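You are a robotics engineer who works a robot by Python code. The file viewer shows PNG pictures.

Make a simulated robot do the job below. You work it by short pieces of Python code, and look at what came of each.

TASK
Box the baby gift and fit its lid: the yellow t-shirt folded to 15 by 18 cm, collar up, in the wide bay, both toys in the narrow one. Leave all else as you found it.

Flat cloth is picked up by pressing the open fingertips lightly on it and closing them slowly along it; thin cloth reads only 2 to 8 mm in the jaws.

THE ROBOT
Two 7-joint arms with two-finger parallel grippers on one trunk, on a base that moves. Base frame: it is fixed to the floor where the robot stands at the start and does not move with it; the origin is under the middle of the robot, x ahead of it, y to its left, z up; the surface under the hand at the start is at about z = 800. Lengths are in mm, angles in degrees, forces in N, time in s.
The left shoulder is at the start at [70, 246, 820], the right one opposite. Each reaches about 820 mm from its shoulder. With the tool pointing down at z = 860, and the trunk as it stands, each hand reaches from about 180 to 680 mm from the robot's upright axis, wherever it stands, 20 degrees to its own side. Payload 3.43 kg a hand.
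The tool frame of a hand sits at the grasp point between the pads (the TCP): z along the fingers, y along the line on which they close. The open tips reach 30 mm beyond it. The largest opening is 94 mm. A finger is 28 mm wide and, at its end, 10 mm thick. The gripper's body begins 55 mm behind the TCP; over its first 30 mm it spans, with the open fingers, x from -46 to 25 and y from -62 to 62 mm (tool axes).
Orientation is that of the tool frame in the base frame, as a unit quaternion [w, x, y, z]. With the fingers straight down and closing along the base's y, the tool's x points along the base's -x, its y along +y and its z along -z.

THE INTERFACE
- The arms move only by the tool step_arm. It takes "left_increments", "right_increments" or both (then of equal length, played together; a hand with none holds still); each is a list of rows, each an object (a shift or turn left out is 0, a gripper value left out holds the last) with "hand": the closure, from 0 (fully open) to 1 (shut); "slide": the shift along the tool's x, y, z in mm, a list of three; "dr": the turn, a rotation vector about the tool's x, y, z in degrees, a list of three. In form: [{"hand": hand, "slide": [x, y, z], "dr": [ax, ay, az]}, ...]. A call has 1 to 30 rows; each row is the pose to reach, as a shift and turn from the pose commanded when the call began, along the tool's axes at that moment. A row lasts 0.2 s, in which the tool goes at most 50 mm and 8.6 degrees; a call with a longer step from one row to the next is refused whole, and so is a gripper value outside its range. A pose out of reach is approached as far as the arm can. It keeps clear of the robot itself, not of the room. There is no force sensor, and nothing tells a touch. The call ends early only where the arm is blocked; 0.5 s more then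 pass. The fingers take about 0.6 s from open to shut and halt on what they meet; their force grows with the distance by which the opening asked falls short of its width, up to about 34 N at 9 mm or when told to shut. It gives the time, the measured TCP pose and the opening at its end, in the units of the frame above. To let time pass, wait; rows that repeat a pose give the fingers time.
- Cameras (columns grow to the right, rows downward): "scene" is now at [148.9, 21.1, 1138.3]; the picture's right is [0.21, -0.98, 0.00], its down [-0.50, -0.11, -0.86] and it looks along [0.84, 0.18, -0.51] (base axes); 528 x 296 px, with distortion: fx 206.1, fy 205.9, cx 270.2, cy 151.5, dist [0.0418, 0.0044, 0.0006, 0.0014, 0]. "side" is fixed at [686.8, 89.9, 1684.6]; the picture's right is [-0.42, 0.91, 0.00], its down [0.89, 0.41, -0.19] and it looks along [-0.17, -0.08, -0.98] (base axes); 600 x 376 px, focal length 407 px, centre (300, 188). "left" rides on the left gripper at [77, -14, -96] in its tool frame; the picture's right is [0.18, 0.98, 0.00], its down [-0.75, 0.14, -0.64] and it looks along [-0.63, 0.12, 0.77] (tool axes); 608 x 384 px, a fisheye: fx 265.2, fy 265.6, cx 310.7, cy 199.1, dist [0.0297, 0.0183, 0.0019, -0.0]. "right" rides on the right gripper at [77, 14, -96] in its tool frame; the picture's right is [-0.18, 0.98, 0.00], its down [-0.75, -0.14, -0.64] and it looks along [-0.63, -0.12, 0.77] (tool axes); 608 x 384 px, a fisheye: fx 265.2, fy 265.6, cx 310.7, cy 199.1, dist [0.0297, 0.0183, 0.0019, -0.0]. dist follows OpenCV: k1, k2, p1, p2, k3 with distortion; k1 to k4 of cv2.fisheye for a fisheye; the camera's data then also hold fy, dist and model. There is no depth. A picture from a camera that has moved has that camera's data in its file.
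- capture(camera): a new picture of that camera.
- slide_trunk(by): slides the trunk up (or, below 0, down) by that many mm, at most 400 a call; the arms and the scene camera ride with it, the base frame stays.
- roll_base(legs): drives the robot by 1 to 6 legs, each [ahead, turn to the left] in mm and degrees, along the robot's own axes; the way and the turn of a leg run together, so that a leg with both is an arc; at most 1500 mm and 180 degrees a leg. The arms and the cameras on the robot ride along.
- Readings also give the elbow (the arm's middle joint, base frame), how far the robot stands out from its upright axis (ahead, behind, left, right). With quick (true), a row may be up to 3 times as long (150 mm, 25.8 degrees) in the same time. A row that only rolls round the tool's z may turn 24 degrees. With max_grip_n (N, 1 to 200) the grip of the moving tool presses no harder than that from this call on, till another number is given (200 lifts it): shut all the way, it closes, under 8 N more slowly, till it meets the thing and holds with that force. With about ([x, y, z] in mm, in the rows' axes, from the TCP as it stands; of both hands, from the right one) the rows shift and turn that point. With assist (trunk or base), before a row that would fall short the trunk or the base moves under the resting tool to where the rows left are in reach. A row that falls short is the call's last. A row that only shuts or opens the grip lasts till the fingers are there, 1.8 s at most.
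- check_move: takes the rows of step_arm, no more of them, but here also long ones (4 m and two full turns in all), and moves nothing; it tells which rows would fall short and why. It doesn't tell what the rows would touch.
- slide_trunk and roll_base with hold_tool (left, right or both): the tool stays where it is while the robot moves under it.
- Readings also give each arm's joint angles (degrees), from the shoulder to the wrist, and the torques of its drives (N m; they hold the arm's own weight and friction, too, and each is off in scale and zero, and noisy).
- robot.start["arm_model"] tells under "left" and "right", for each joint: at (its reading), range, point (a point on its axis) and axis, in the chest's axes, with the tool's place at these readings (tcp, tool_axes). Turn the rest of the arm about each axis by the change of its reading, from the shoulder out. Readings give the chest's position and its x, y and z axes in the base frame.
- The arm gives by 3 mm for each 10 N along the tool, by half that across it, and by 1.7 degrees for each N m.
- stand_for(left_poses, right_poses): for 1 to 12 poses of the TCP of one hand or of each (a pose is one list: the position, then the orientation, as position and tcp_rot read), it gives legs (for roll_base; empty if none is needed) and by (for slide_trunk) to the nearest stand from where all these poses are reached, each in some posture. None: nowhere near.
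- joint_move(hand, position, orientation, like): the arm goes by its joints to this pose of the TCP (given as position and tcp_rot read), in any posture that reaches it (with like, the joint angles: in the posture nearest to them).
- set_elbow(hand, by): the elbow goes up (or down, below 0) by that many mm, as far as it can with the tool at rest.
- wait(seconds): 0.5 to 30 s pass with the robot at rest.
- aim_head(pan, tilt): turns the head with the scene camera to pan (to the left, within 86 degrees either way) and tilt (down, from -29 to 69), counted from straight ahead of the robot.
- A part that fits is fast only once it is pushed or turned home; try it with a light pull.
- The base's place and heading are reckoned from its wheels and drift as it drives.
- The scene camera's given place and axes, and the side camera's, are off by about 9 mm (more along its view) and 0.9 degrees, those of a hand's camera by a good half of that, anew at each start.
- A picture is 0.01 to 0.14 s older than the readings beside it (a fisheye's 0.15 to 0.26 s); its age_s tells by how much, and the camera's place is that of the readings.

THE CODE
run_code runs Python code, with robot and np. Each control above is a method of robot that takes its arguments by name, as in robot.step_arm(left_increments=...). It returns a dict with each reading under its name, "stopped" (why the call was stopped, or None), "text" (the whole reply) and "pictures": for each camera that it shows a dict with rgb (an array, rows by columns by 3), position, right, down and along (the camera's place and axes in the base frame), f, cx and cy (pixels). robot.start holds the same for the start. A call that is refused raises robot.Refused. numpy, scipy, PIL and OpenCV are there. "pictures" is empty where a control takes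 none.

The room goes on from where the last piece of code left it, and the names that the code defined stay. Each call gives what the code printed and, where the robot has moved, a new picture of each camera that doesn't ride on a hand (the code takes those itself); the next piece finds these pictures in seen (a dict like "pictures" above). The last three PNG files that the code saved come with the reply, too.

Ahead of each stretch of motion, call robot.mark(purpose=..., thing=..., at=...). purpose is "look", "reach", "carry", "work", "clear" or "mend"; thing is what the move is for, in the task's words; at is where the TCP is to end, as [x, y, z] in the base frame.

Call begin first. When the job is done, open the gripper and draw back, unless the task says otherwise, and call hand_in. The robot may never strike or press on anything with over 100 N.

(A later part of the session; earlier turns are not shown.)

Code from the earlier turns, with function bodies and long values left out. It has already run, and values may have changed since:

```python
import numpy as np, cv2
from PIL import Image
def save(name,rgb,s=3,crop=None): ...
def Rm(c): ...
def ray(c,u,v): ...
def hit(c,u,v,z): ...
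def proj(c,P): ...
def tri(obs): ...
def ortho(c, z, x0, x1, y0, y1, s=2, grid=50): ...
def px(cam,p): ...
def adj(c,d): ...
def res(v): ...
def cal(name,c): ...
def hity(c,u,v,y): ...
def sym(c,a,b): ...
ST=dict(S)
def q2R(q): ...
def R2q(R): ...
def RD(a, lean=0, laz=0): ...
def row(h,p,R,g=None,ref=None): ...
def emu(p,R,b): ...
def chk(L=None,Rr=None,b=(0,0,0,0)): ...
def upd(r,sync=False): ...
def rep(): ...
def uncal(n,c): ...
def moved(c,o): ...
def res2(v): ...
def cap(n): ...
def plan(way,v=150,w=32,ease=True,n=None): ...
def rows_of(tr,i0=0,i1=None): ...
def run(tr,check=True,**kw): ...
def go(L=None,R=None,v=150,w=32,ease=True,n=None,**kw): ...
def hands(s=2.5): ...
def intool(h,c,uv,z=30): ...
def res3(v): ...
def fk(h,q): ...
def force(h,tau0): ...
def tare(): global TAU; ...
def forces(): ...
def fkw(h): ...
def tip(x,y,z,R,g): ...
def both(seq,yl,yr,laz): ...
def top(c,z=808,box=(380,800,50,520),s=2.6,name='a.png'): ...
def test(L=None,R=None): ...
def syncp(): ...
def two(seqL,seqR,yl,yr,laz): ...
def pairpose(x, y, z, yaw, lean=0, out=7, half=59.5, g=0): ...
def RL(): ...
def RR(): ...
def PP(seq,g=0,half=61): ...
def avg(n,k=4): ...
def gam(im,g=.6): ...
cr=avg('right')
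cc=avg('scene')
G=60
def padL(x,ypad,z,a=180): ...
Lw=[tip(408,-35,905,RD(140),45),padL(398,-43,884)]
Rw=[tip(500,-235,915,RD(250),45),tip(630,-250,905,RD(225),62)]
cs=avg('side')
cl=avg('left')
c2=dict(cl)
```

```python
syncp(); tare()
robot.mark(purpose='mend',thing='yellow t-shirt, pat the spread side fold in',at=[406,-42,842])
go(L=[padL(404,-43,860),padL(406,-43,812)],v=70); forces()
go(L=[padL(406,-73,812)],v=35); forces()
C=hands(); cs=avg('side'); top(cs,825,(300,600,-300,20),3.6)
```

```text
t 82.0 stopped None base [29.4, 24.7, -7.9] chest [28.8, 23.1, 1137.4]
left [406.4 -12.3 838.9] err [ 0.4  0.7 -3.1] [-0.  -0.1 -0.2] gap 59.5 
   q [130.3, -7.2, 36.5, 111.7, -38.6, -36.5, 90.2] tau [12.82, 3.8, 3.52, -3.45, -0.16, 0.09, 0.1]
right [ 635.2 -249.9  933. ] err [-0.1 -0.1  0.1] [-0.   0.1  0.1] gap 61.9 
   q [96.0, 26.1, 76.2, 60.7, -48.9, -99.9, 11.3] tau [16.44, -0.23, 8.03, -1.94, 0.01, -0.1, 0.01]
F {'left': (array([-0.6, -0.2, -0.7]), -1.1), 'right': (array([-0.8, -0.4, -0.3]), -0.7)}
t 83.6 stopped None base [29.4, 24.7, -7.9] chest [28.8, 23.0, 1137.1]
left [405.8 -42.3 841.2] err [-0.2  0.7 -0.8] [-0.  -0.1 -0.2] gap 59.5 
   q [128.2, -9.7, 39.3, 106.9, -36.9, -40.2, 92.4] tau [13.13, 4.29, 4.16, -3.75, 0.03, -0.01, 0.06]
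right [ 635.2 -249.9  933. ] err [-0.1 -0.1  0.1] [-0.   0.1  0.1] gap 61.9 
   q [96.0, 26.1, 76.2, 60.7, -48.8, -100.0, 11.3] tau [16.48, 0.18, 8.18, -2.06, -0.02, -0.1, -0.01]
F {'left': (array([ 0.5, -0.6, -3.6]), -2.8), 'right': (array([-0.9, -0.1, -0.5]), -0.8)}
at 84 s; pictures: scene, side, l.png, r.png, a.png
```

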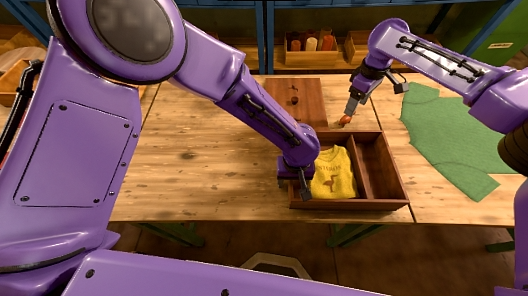

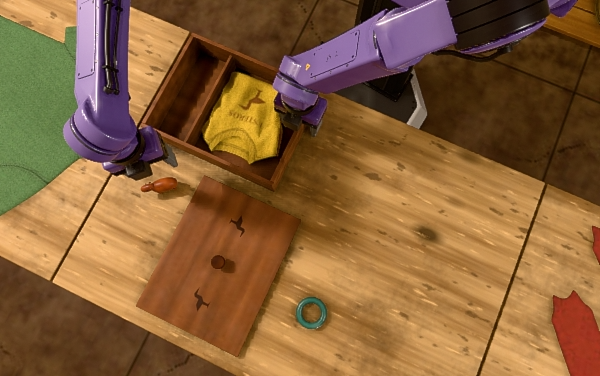

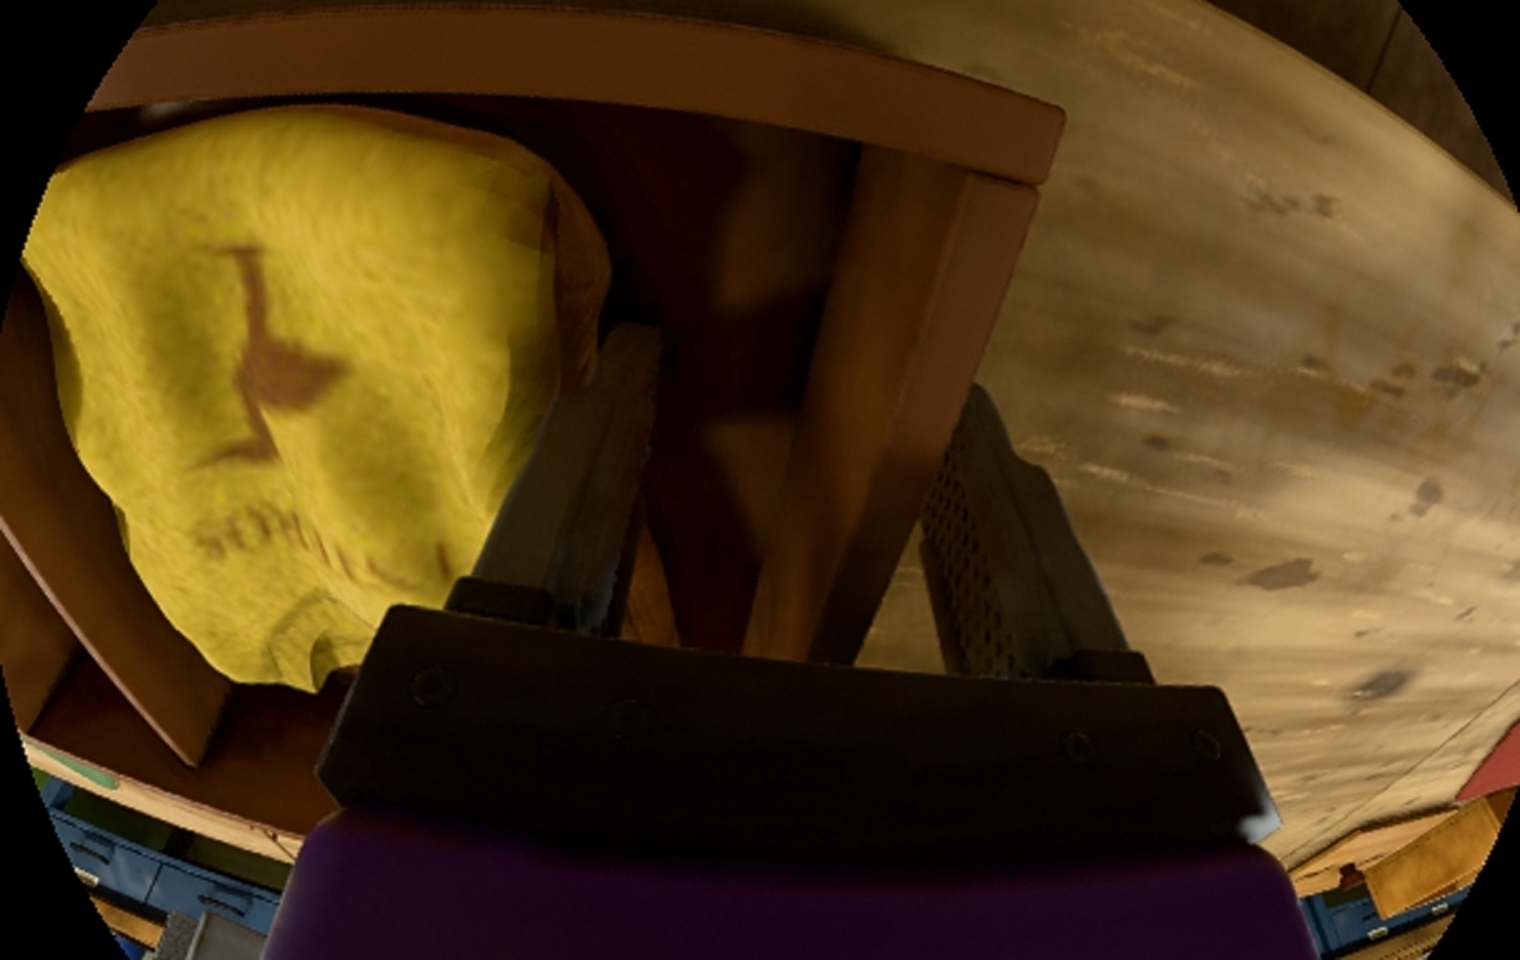

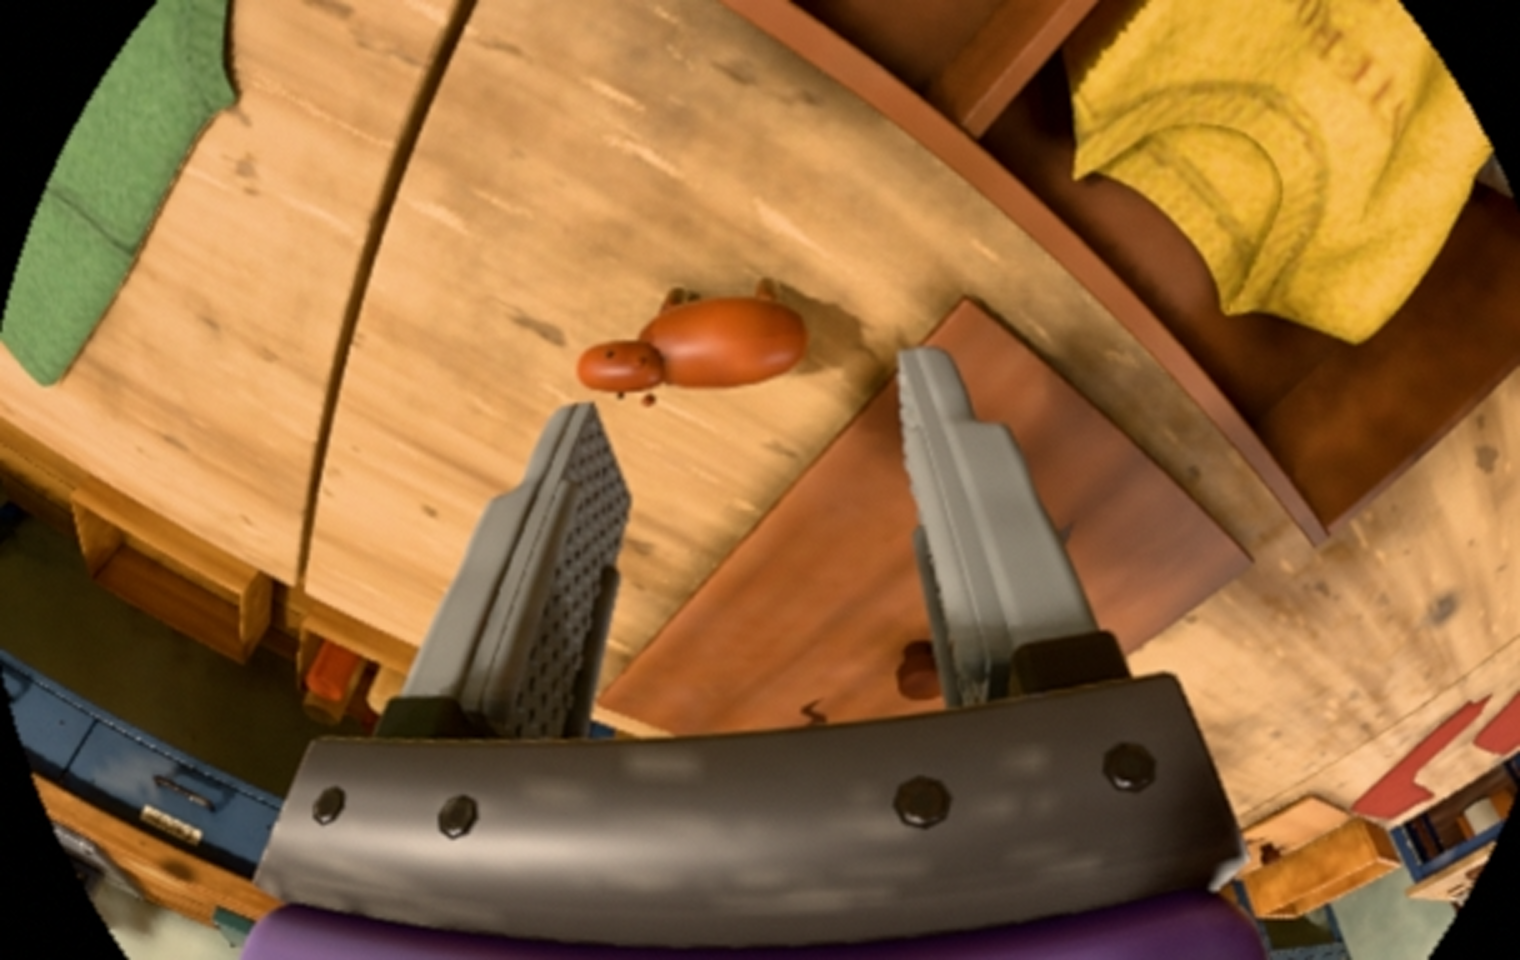

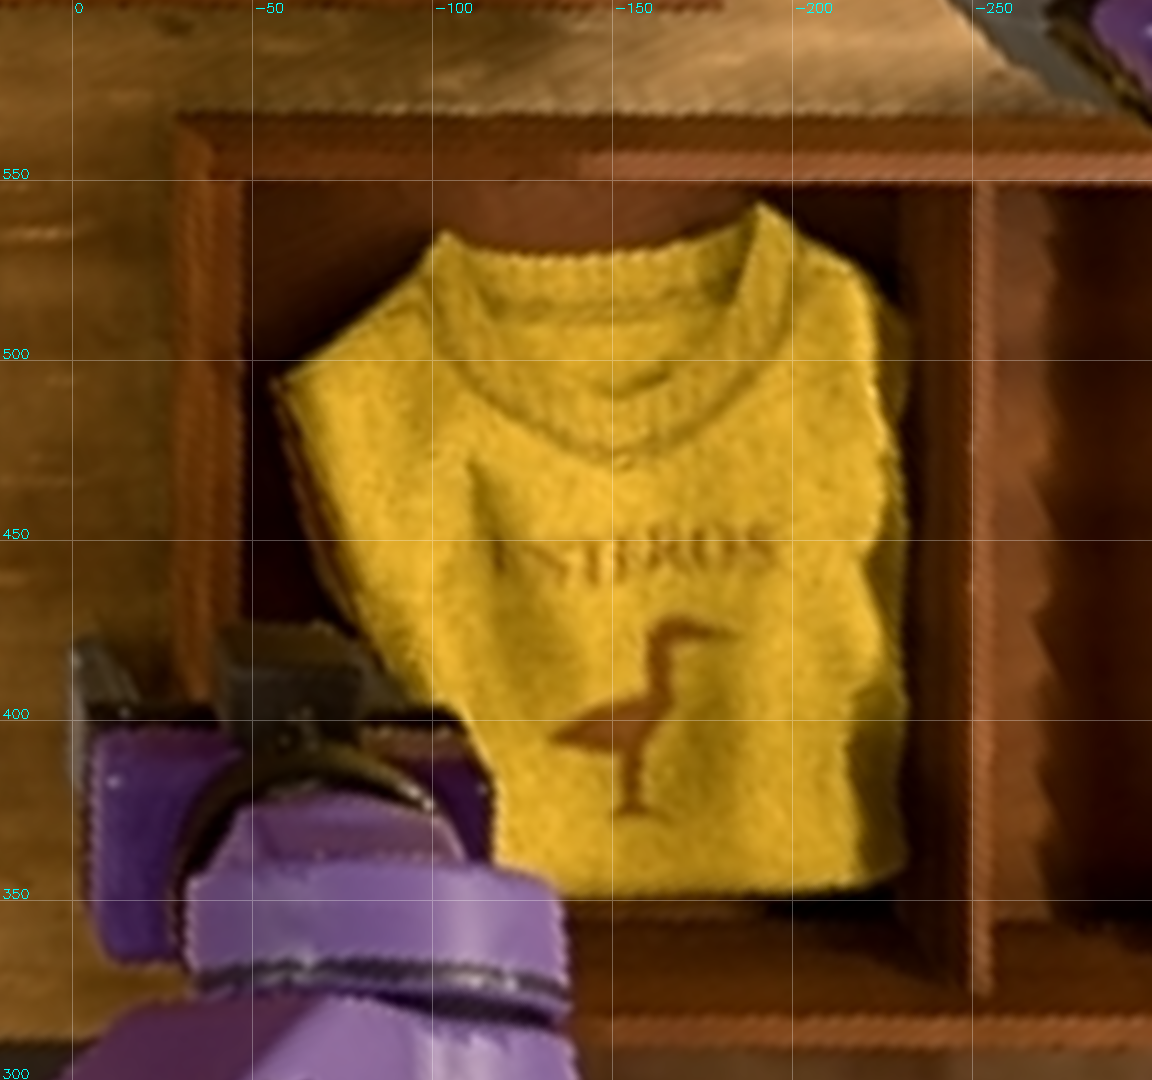

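```python
robot.mark(purpose='mend',thing='yellow t-shirt, pat the shoulder in',at=[484,-46,842])
go(L=[padL(418,-48,812.5),padL(445,-43.5,812.5),padL(481,-43.5,812.5),padL(483,-52,812.5),padL(484,-77,812.5)],v=50); forces()
C=hands(); cs=avg('side'); top(cs,825,(300,600,-300,20),3.6)
```

```text
t 86.8 stopped None base [29.4, 24.7, -7.9] chest [29.7, 24.1, 1139.1]
left [482.4 -47.1 841.3] err [-1.6 -0.1 -1.2] [ 0.1 -0.  -0.2] gap 59.5 
   q [120.2, -6.0, 37.8, 92.0, -32.7, -50.0, 83.3] tau [15.42, 3.1, 4.88, -4.33, -0.03, 0.03, 0.07]
right [ 635.2 -249.9  932.9] err [-0.1 -0.1  0. ] [-0.   0.1  0.1] gap 61.9 
   q [95.9, 26.0, 76.1, 60.6, -48.9, -99.8, 11.3] tau [16.37, 0.17, 8.07, -2.07, 0.02, -0.11, -0.04]
F {'left': (array([ 0.7, -0. , -7.2]), -6.7), 'right': (array([-0.7, -0.2, -0.3]), -0.6)}
at 87 s; pictures: scene, side, l.png, r.png, a.png
```

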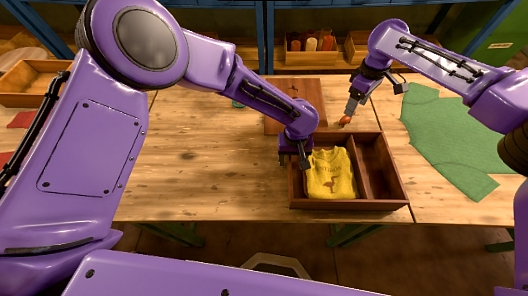

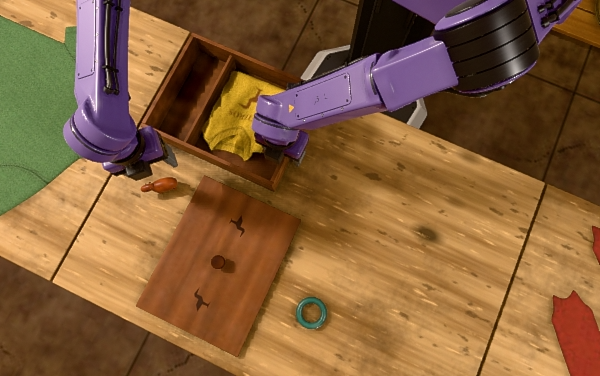

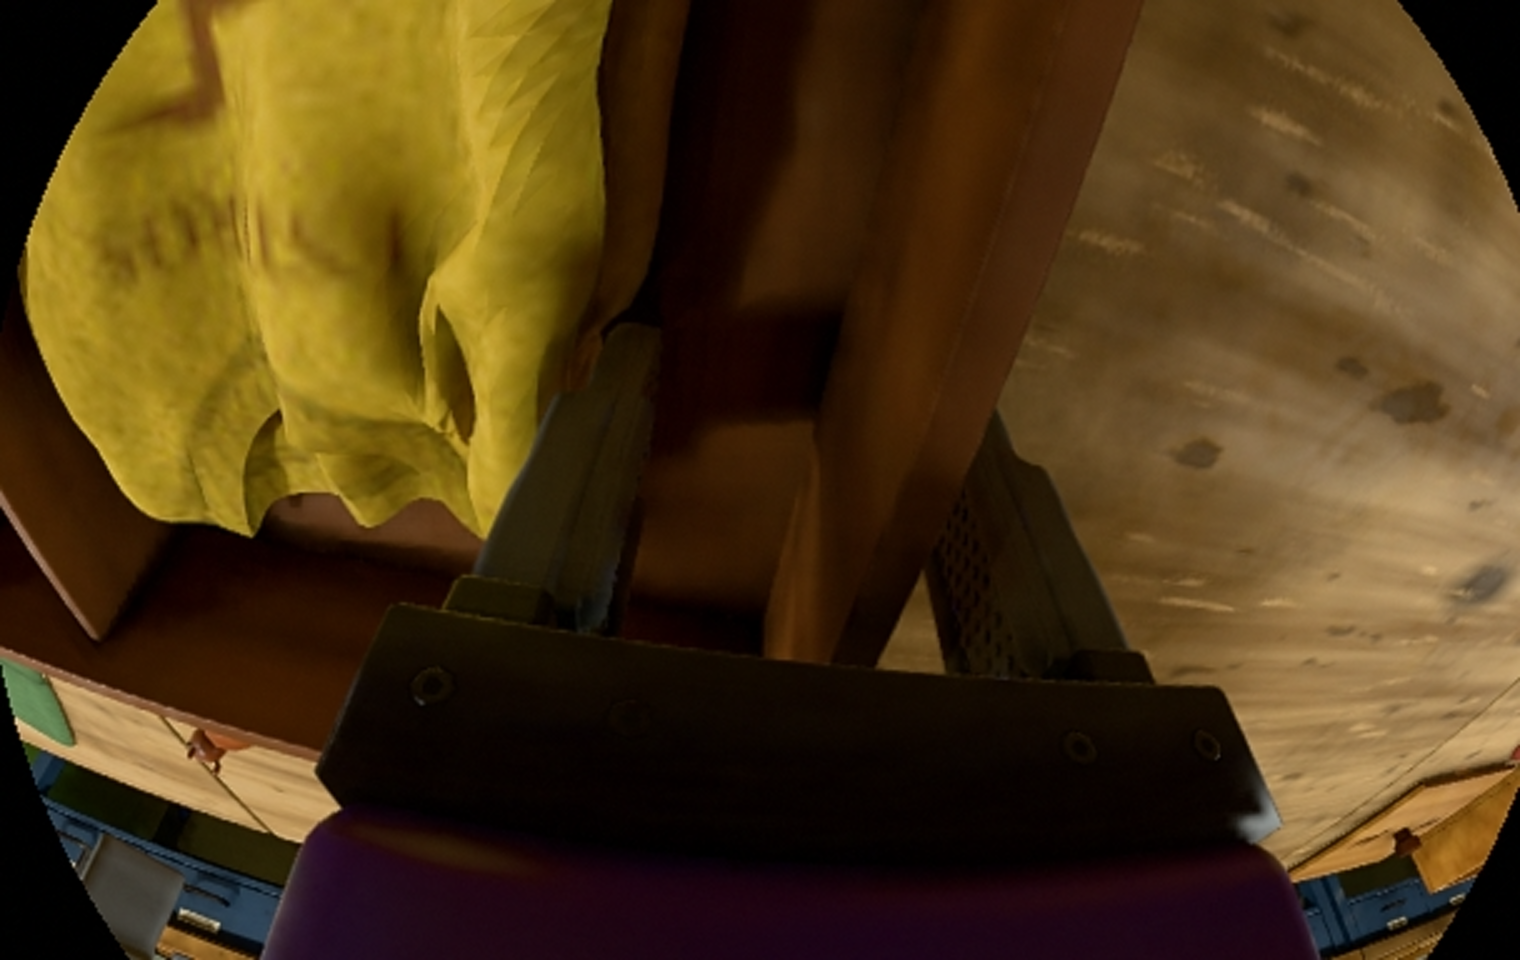

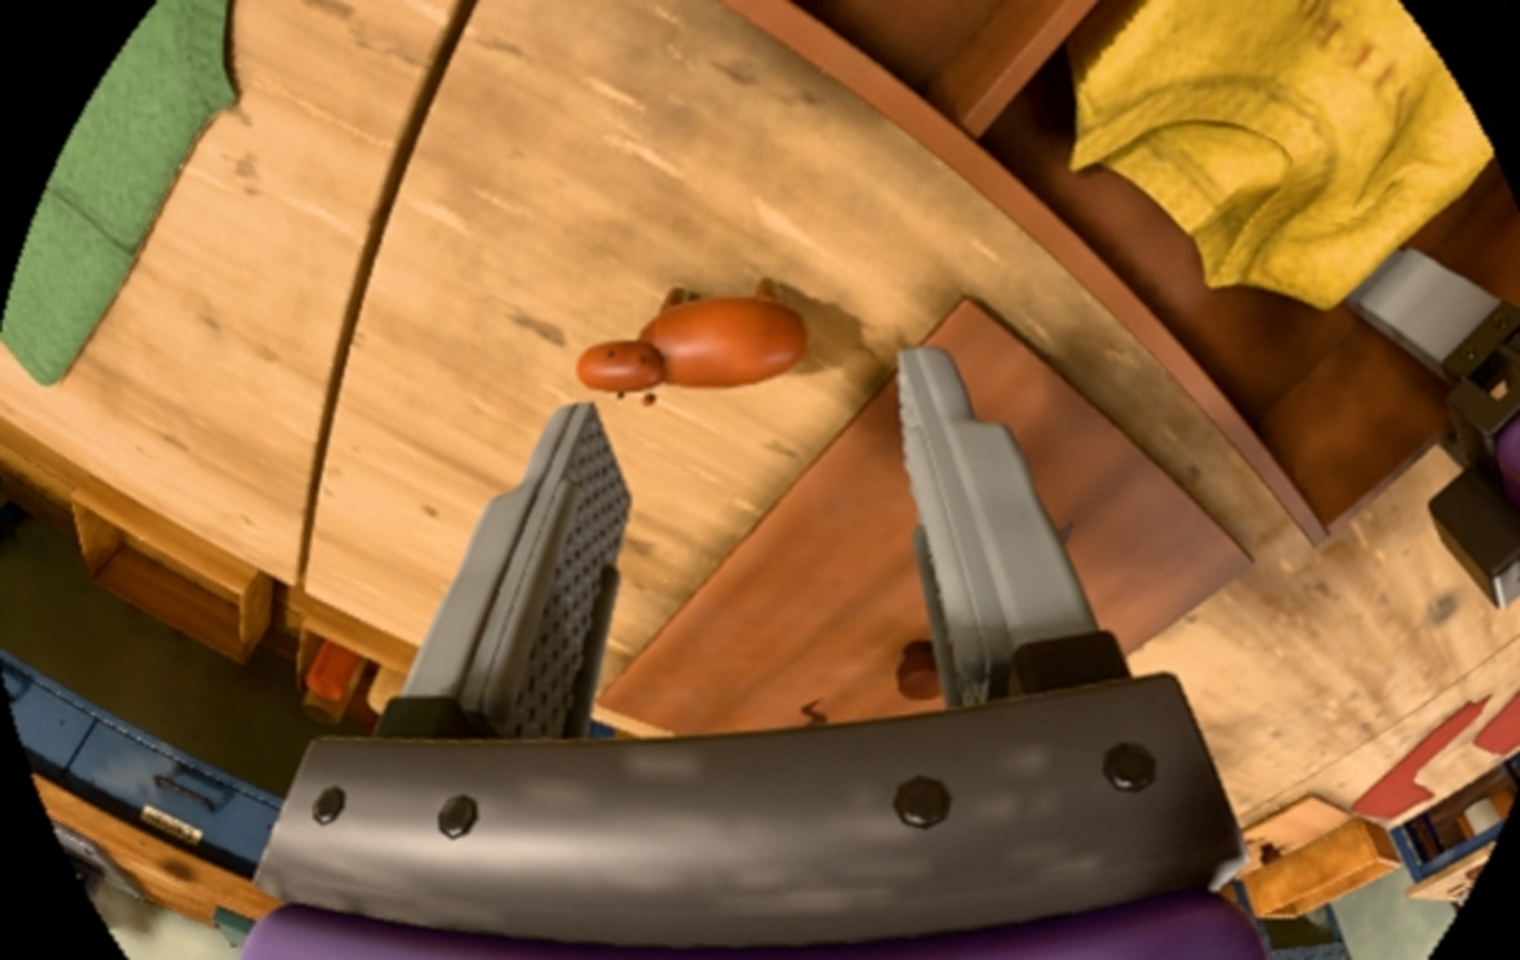

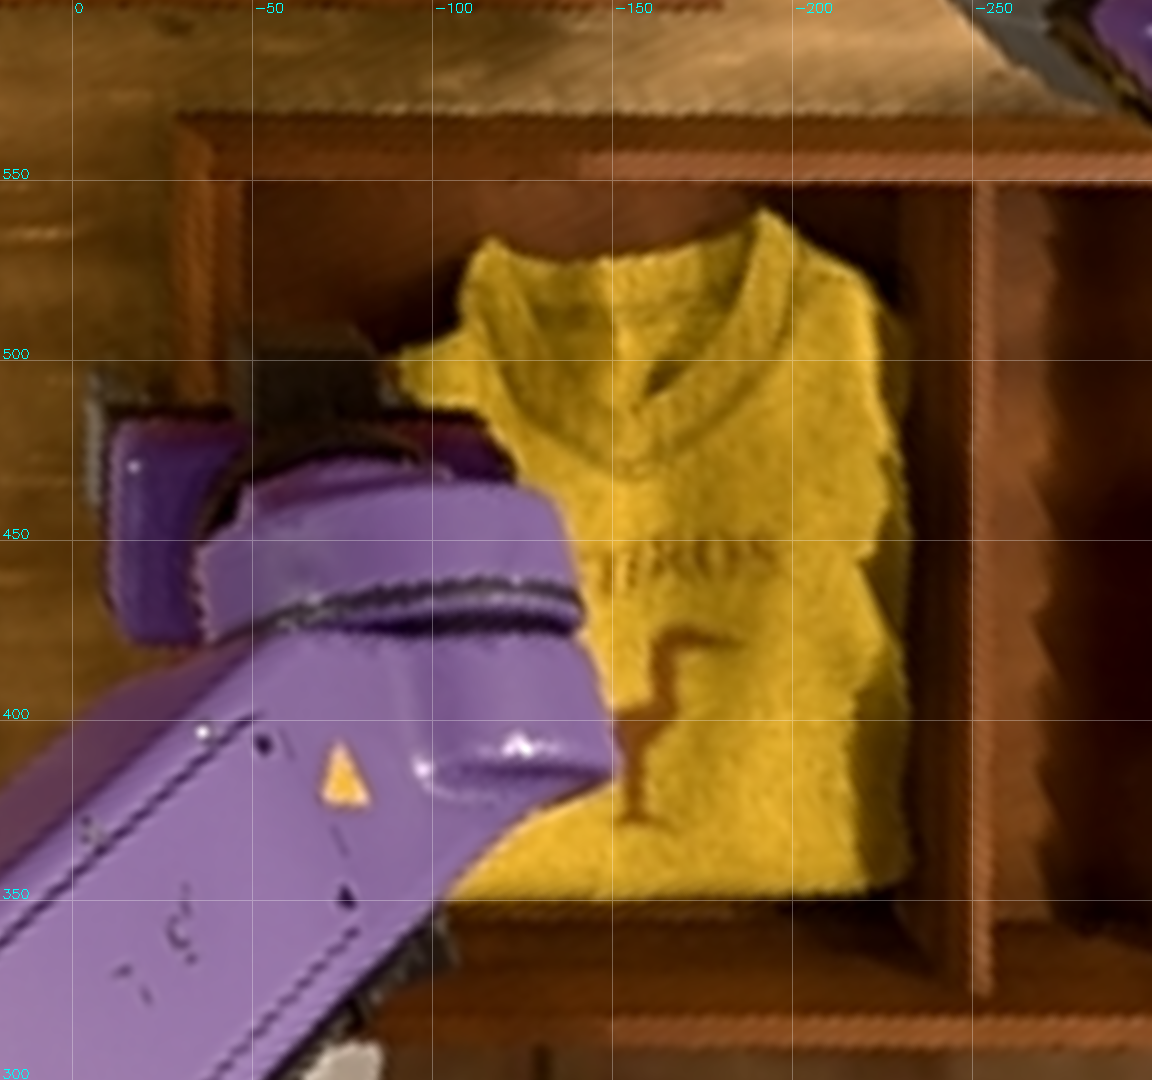

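```python
robot.mark(purpose='clear',thing='yellow t-shirt',at=[500,40,925])
go(L=[padL(484,-52,815),padL(485,-48,880),tip(500,40,897,RD(180),70)],v=90)
C=hands(); cs=avg('side'); cs['rgb']=gam(cs['rgb'],.7); top(cs,825,(300,600,-300,20),3.6)
```

```text
t 89.6 stopped None base [29.4, 24.7, -7.9] chest [29.9, 23.3, 1138.4]
left [500.5  40.4 925.8] err [ 0.5  0.4 -1.2] [ 0.   0.2 -0.2] gap 70.7 
   q [133.4, 11.6, 37.2, 104.7, -30.6, -57.9, 77.9] tau [15.02, 1.2, 5.0, -4.53, -0.11, 0.08, -0.02]
right [ 635.2 -249.8  933. ] err [-0.1  0.   0.1] [-0.   0.1  0.1] gap 61.9 
   q [96.0, 26.1, 76.2, 60.6, -48.9, -99.9, 11.3] tau [16.33, -0.29, 7.95, -2.16, -0.01, -0.11, -0.02]
at 90 s; pictures: scene, side, l.png, r.png, a.png
```

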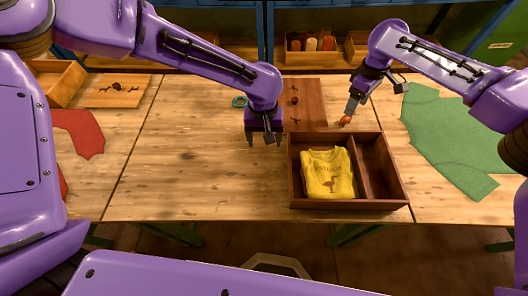

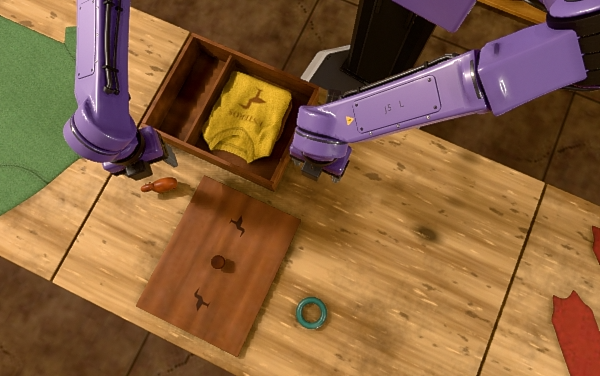

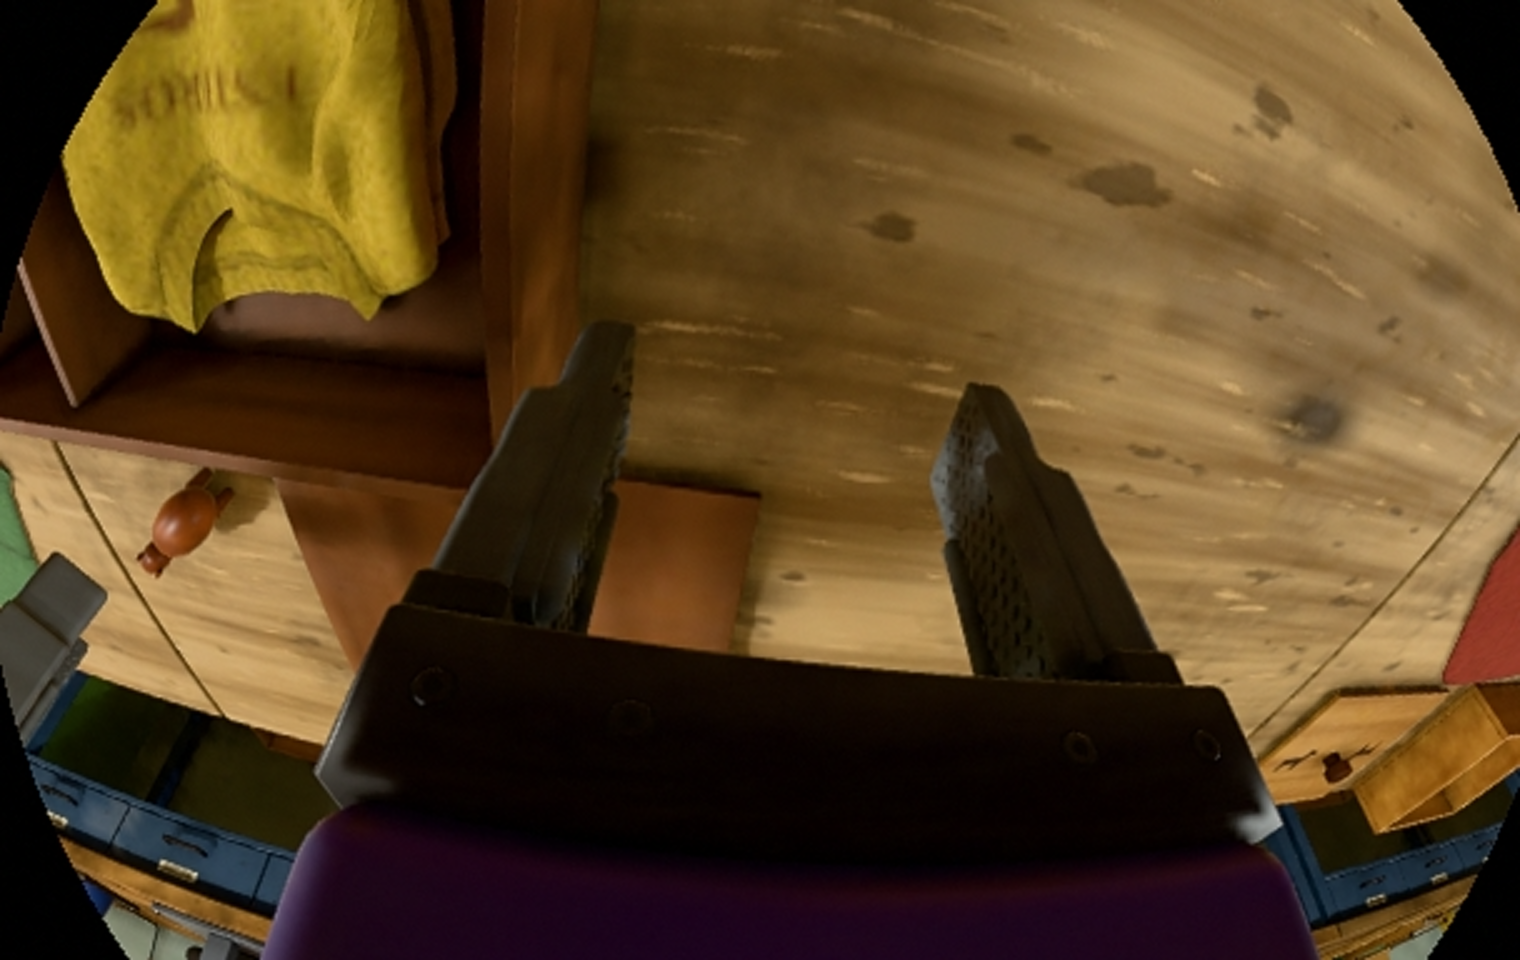

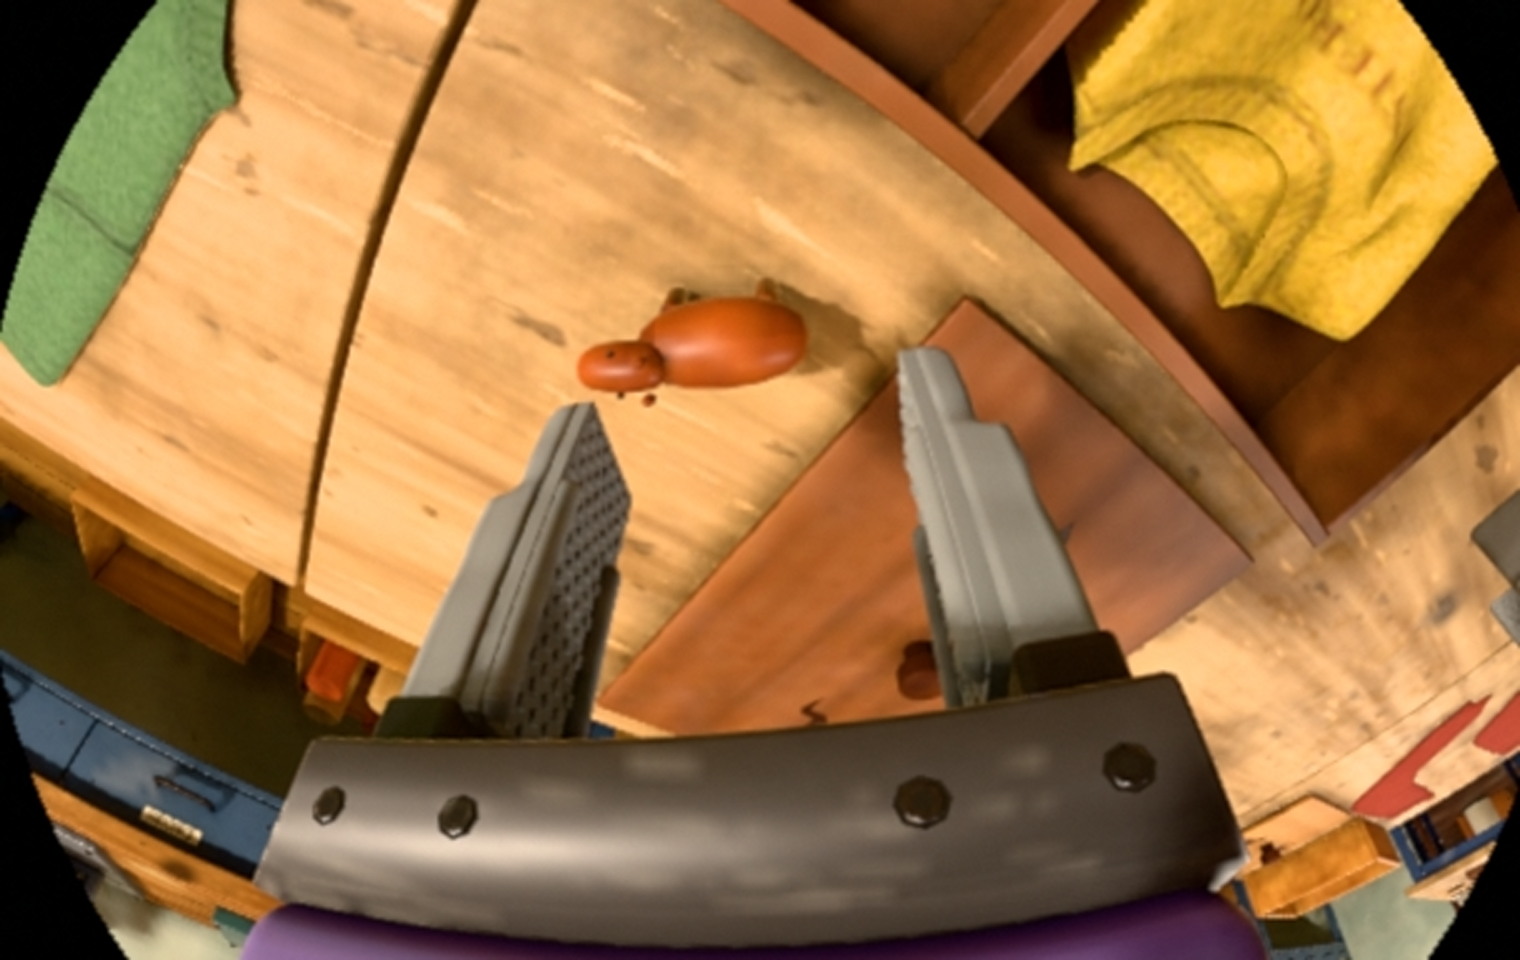

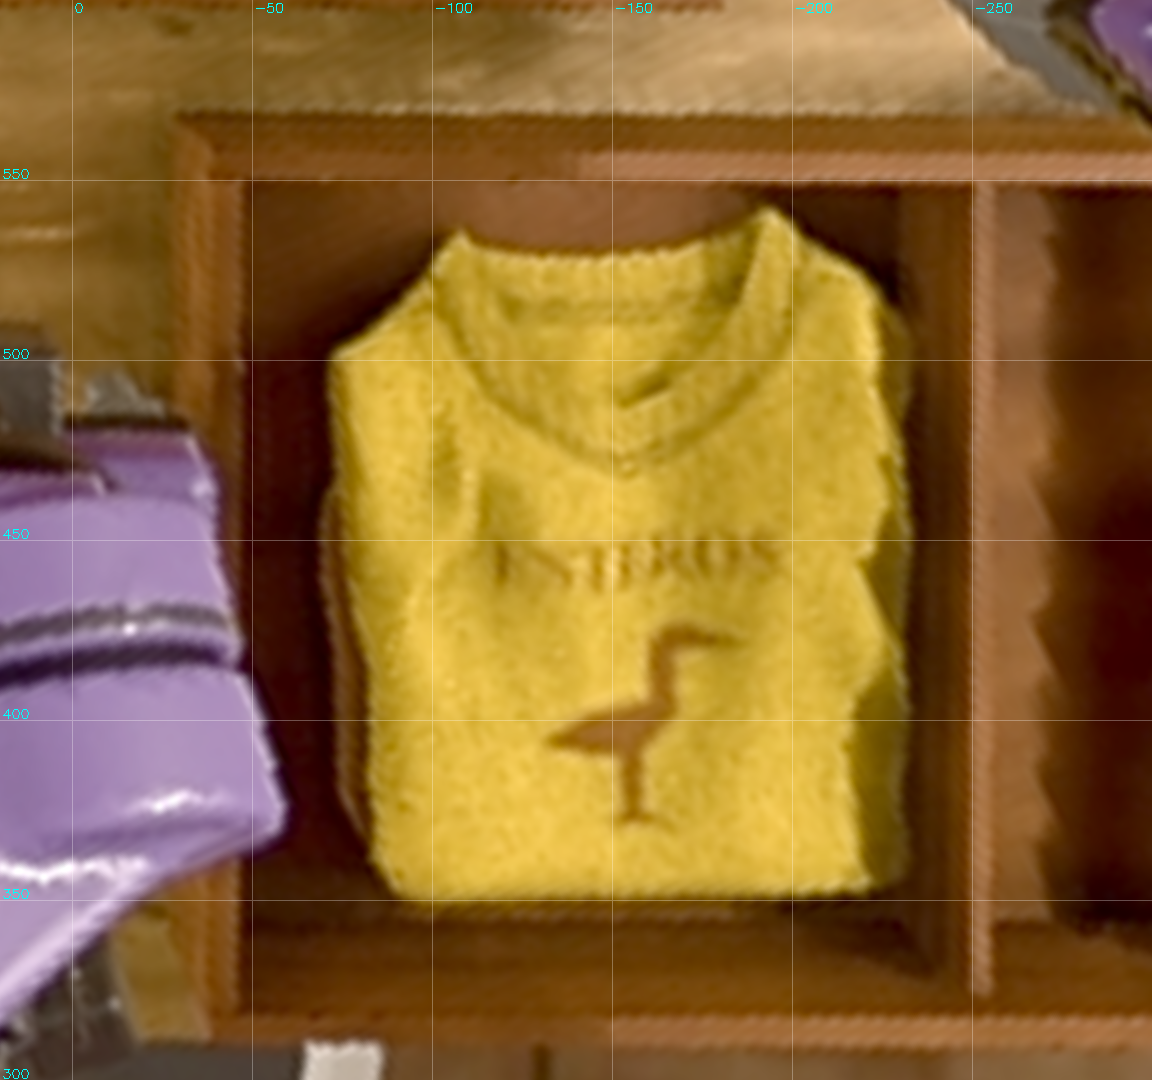

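```python
cl=avg('left'); cr=avg('right'); cc=avg('scene'); cs=avg('side')
def so(p): return tuple(proj(cs,[600-p[1]/3.6,20-p[0]/3.6,825])[0])
print('E',tri([(cl,*px('left',(292,88))),(cs,*so((503,565))),(cr,*px('right',(1398,95)))]))
print('S',tri([(cl,*px('left',(126,108))),(cs,*so((765,550)))]))
print('V',tri([(cl,*px('left',(228,210))),(cs,*so((625,403)))]))
print('shoulder',tri([(cl,*px('left',(432,275))),(cs,*so((338,357))),(cr,*px('right',(1345,340)))]))
print('peakL',tri([(cl,*px('left',(370,320))),(cs,*so((462,232))),(cr,*px('right',(1222,306)))]))
print('peakR',tri([(cl,*px('left',(195,334))),(cs,*so((768,208))),(cr,*px('right',(1070,171)))]))
for z in (814,820): print('lower edge',hit(cl,*px('left',(457,85)),z).round(1),hit(cs,*so((321,545)),z).round(1))
c2=dict(cc); c2['rgb']=gam(cc['rgb'],.6); Image.fromarray(ortho(c2,825,300,600,-300,20,3.6)).save('a.png')
```

```text
E (array([ 443.8, -122.2,  829.3]), [6.6, 3.5, 8.1])
S (array([ 451.2, -188.1,  837.2]), [0.6, 0.6])
V (array([ 489.6, -151.6,  832.8]), [0.3, 0.3])
shoulder (array([505.5, -70.3, 839.1]), [1.3, 1.7, 0.7])
peakL (array([ 534.6, -108.7,  818.6]), [1.3, 1.1, 0.5])
peakR (array([ 543.1, -193.4,  824.4]), [1.2, 0.9, 0.5])
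lower edge [451.9 -70.9 814. ] [445.5 -71.2 814. ]
lower edge [451.1 -68.2 820. ] [447.2 -70.1 820. ]
at 90 s; pictures: a.png
```

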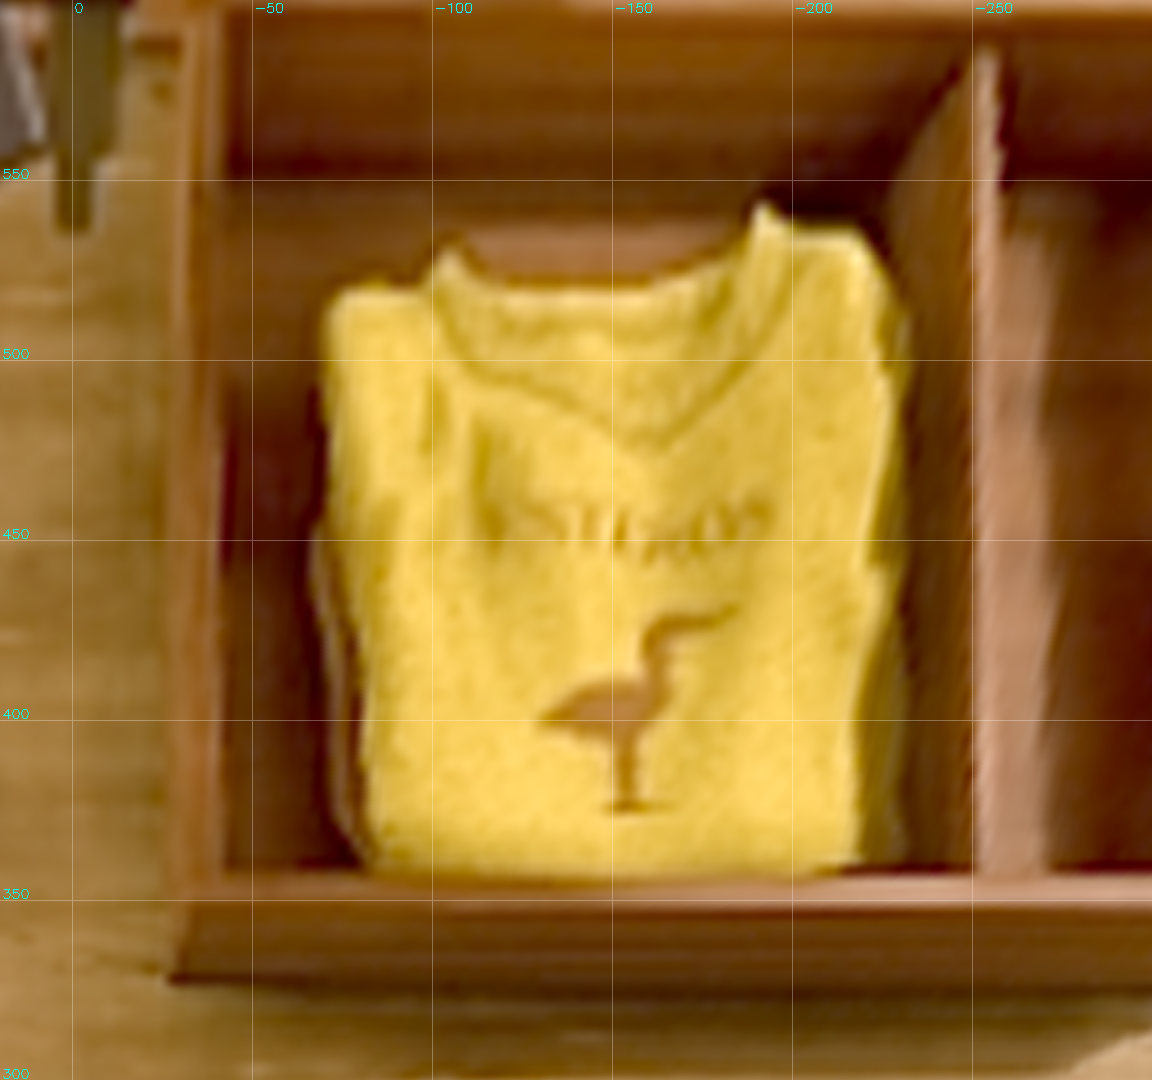

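```python
G=70; syncp(); tare()
robot.mark(purpose='mend',thing='yellow t-shirt, pat the middle of the side in',at=[458,-54,842])
go(L=[padL(462,-47,890),padL(458,-49,850),padL(458,-52,812.5)],v=100)
go(L=[padL(458,-89,812.5)],v=40); forces()
C=hands(); cs=avg('side'); cs['rgb']=gam(cs['rgb'],.7); top(cs,825,(300,600,-300,20),3.6)
```

```text
t 92.1 stopped None base [29.4, 24.7, -7.9] chest [29.8, 23.3, 1138.0]
left [457.7 -17.  841. ] err [-0.3  0.  -1.5] [ 0.   0.2 -0.2] gap 70.7 
   q [124.9, -3.6, 36.0, 102.1, -35.8, -44.2, 84.5] tau [14.15, 2.94, 3.93, -3.69, -0.1, 0.08, 0.03]
right [ 635.1 -249.9  933.1] err [-0.1 -0.1  0.1] [-0.   0.1  0.1] gap 61.9 
   q [96.0, 26.1, 76.2, 60.7, -48.8, -100.0, 11.3] tau [16.26, -0.09, 7.88, -1.9, 0.0, -0.09, 0.03]
t 93.7 stopped None base [29.4, 24.7, -7.9] chest [29.9, 23.1, 1138.3]
left [455.8 -55.  841.9] err [-2.2 -1.  -0.6] [ 0.   0.2 -0.2] gap 70.7 
   q [122.2, -7.9, 38.9, 95.7, -33.3, -47.9, 86.7] tau [14.45, 3.65, 4.22, -4.33, -0.02, 0.08, 0.05]
right [ 635.2 -249.9  932.9] err [ 0.  -0.1 -0.1] [-0.   0.1  0.1] gap 61.9 
   q [96.0, 26.1, 76.2, 60.7, -48.9, -99.9, 11.3] tau [16.26, 0.05, 7.93, -1.96, 0.01, -0.09, 0.0]
F {'left': (array([-0.5, -0.8,  0.2]), 0.1), 'right': (array([0.1, 0. , 0.1]), 0.1)}
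at 94 s; pictures: scene, side, l.png, r.png, a.png
```

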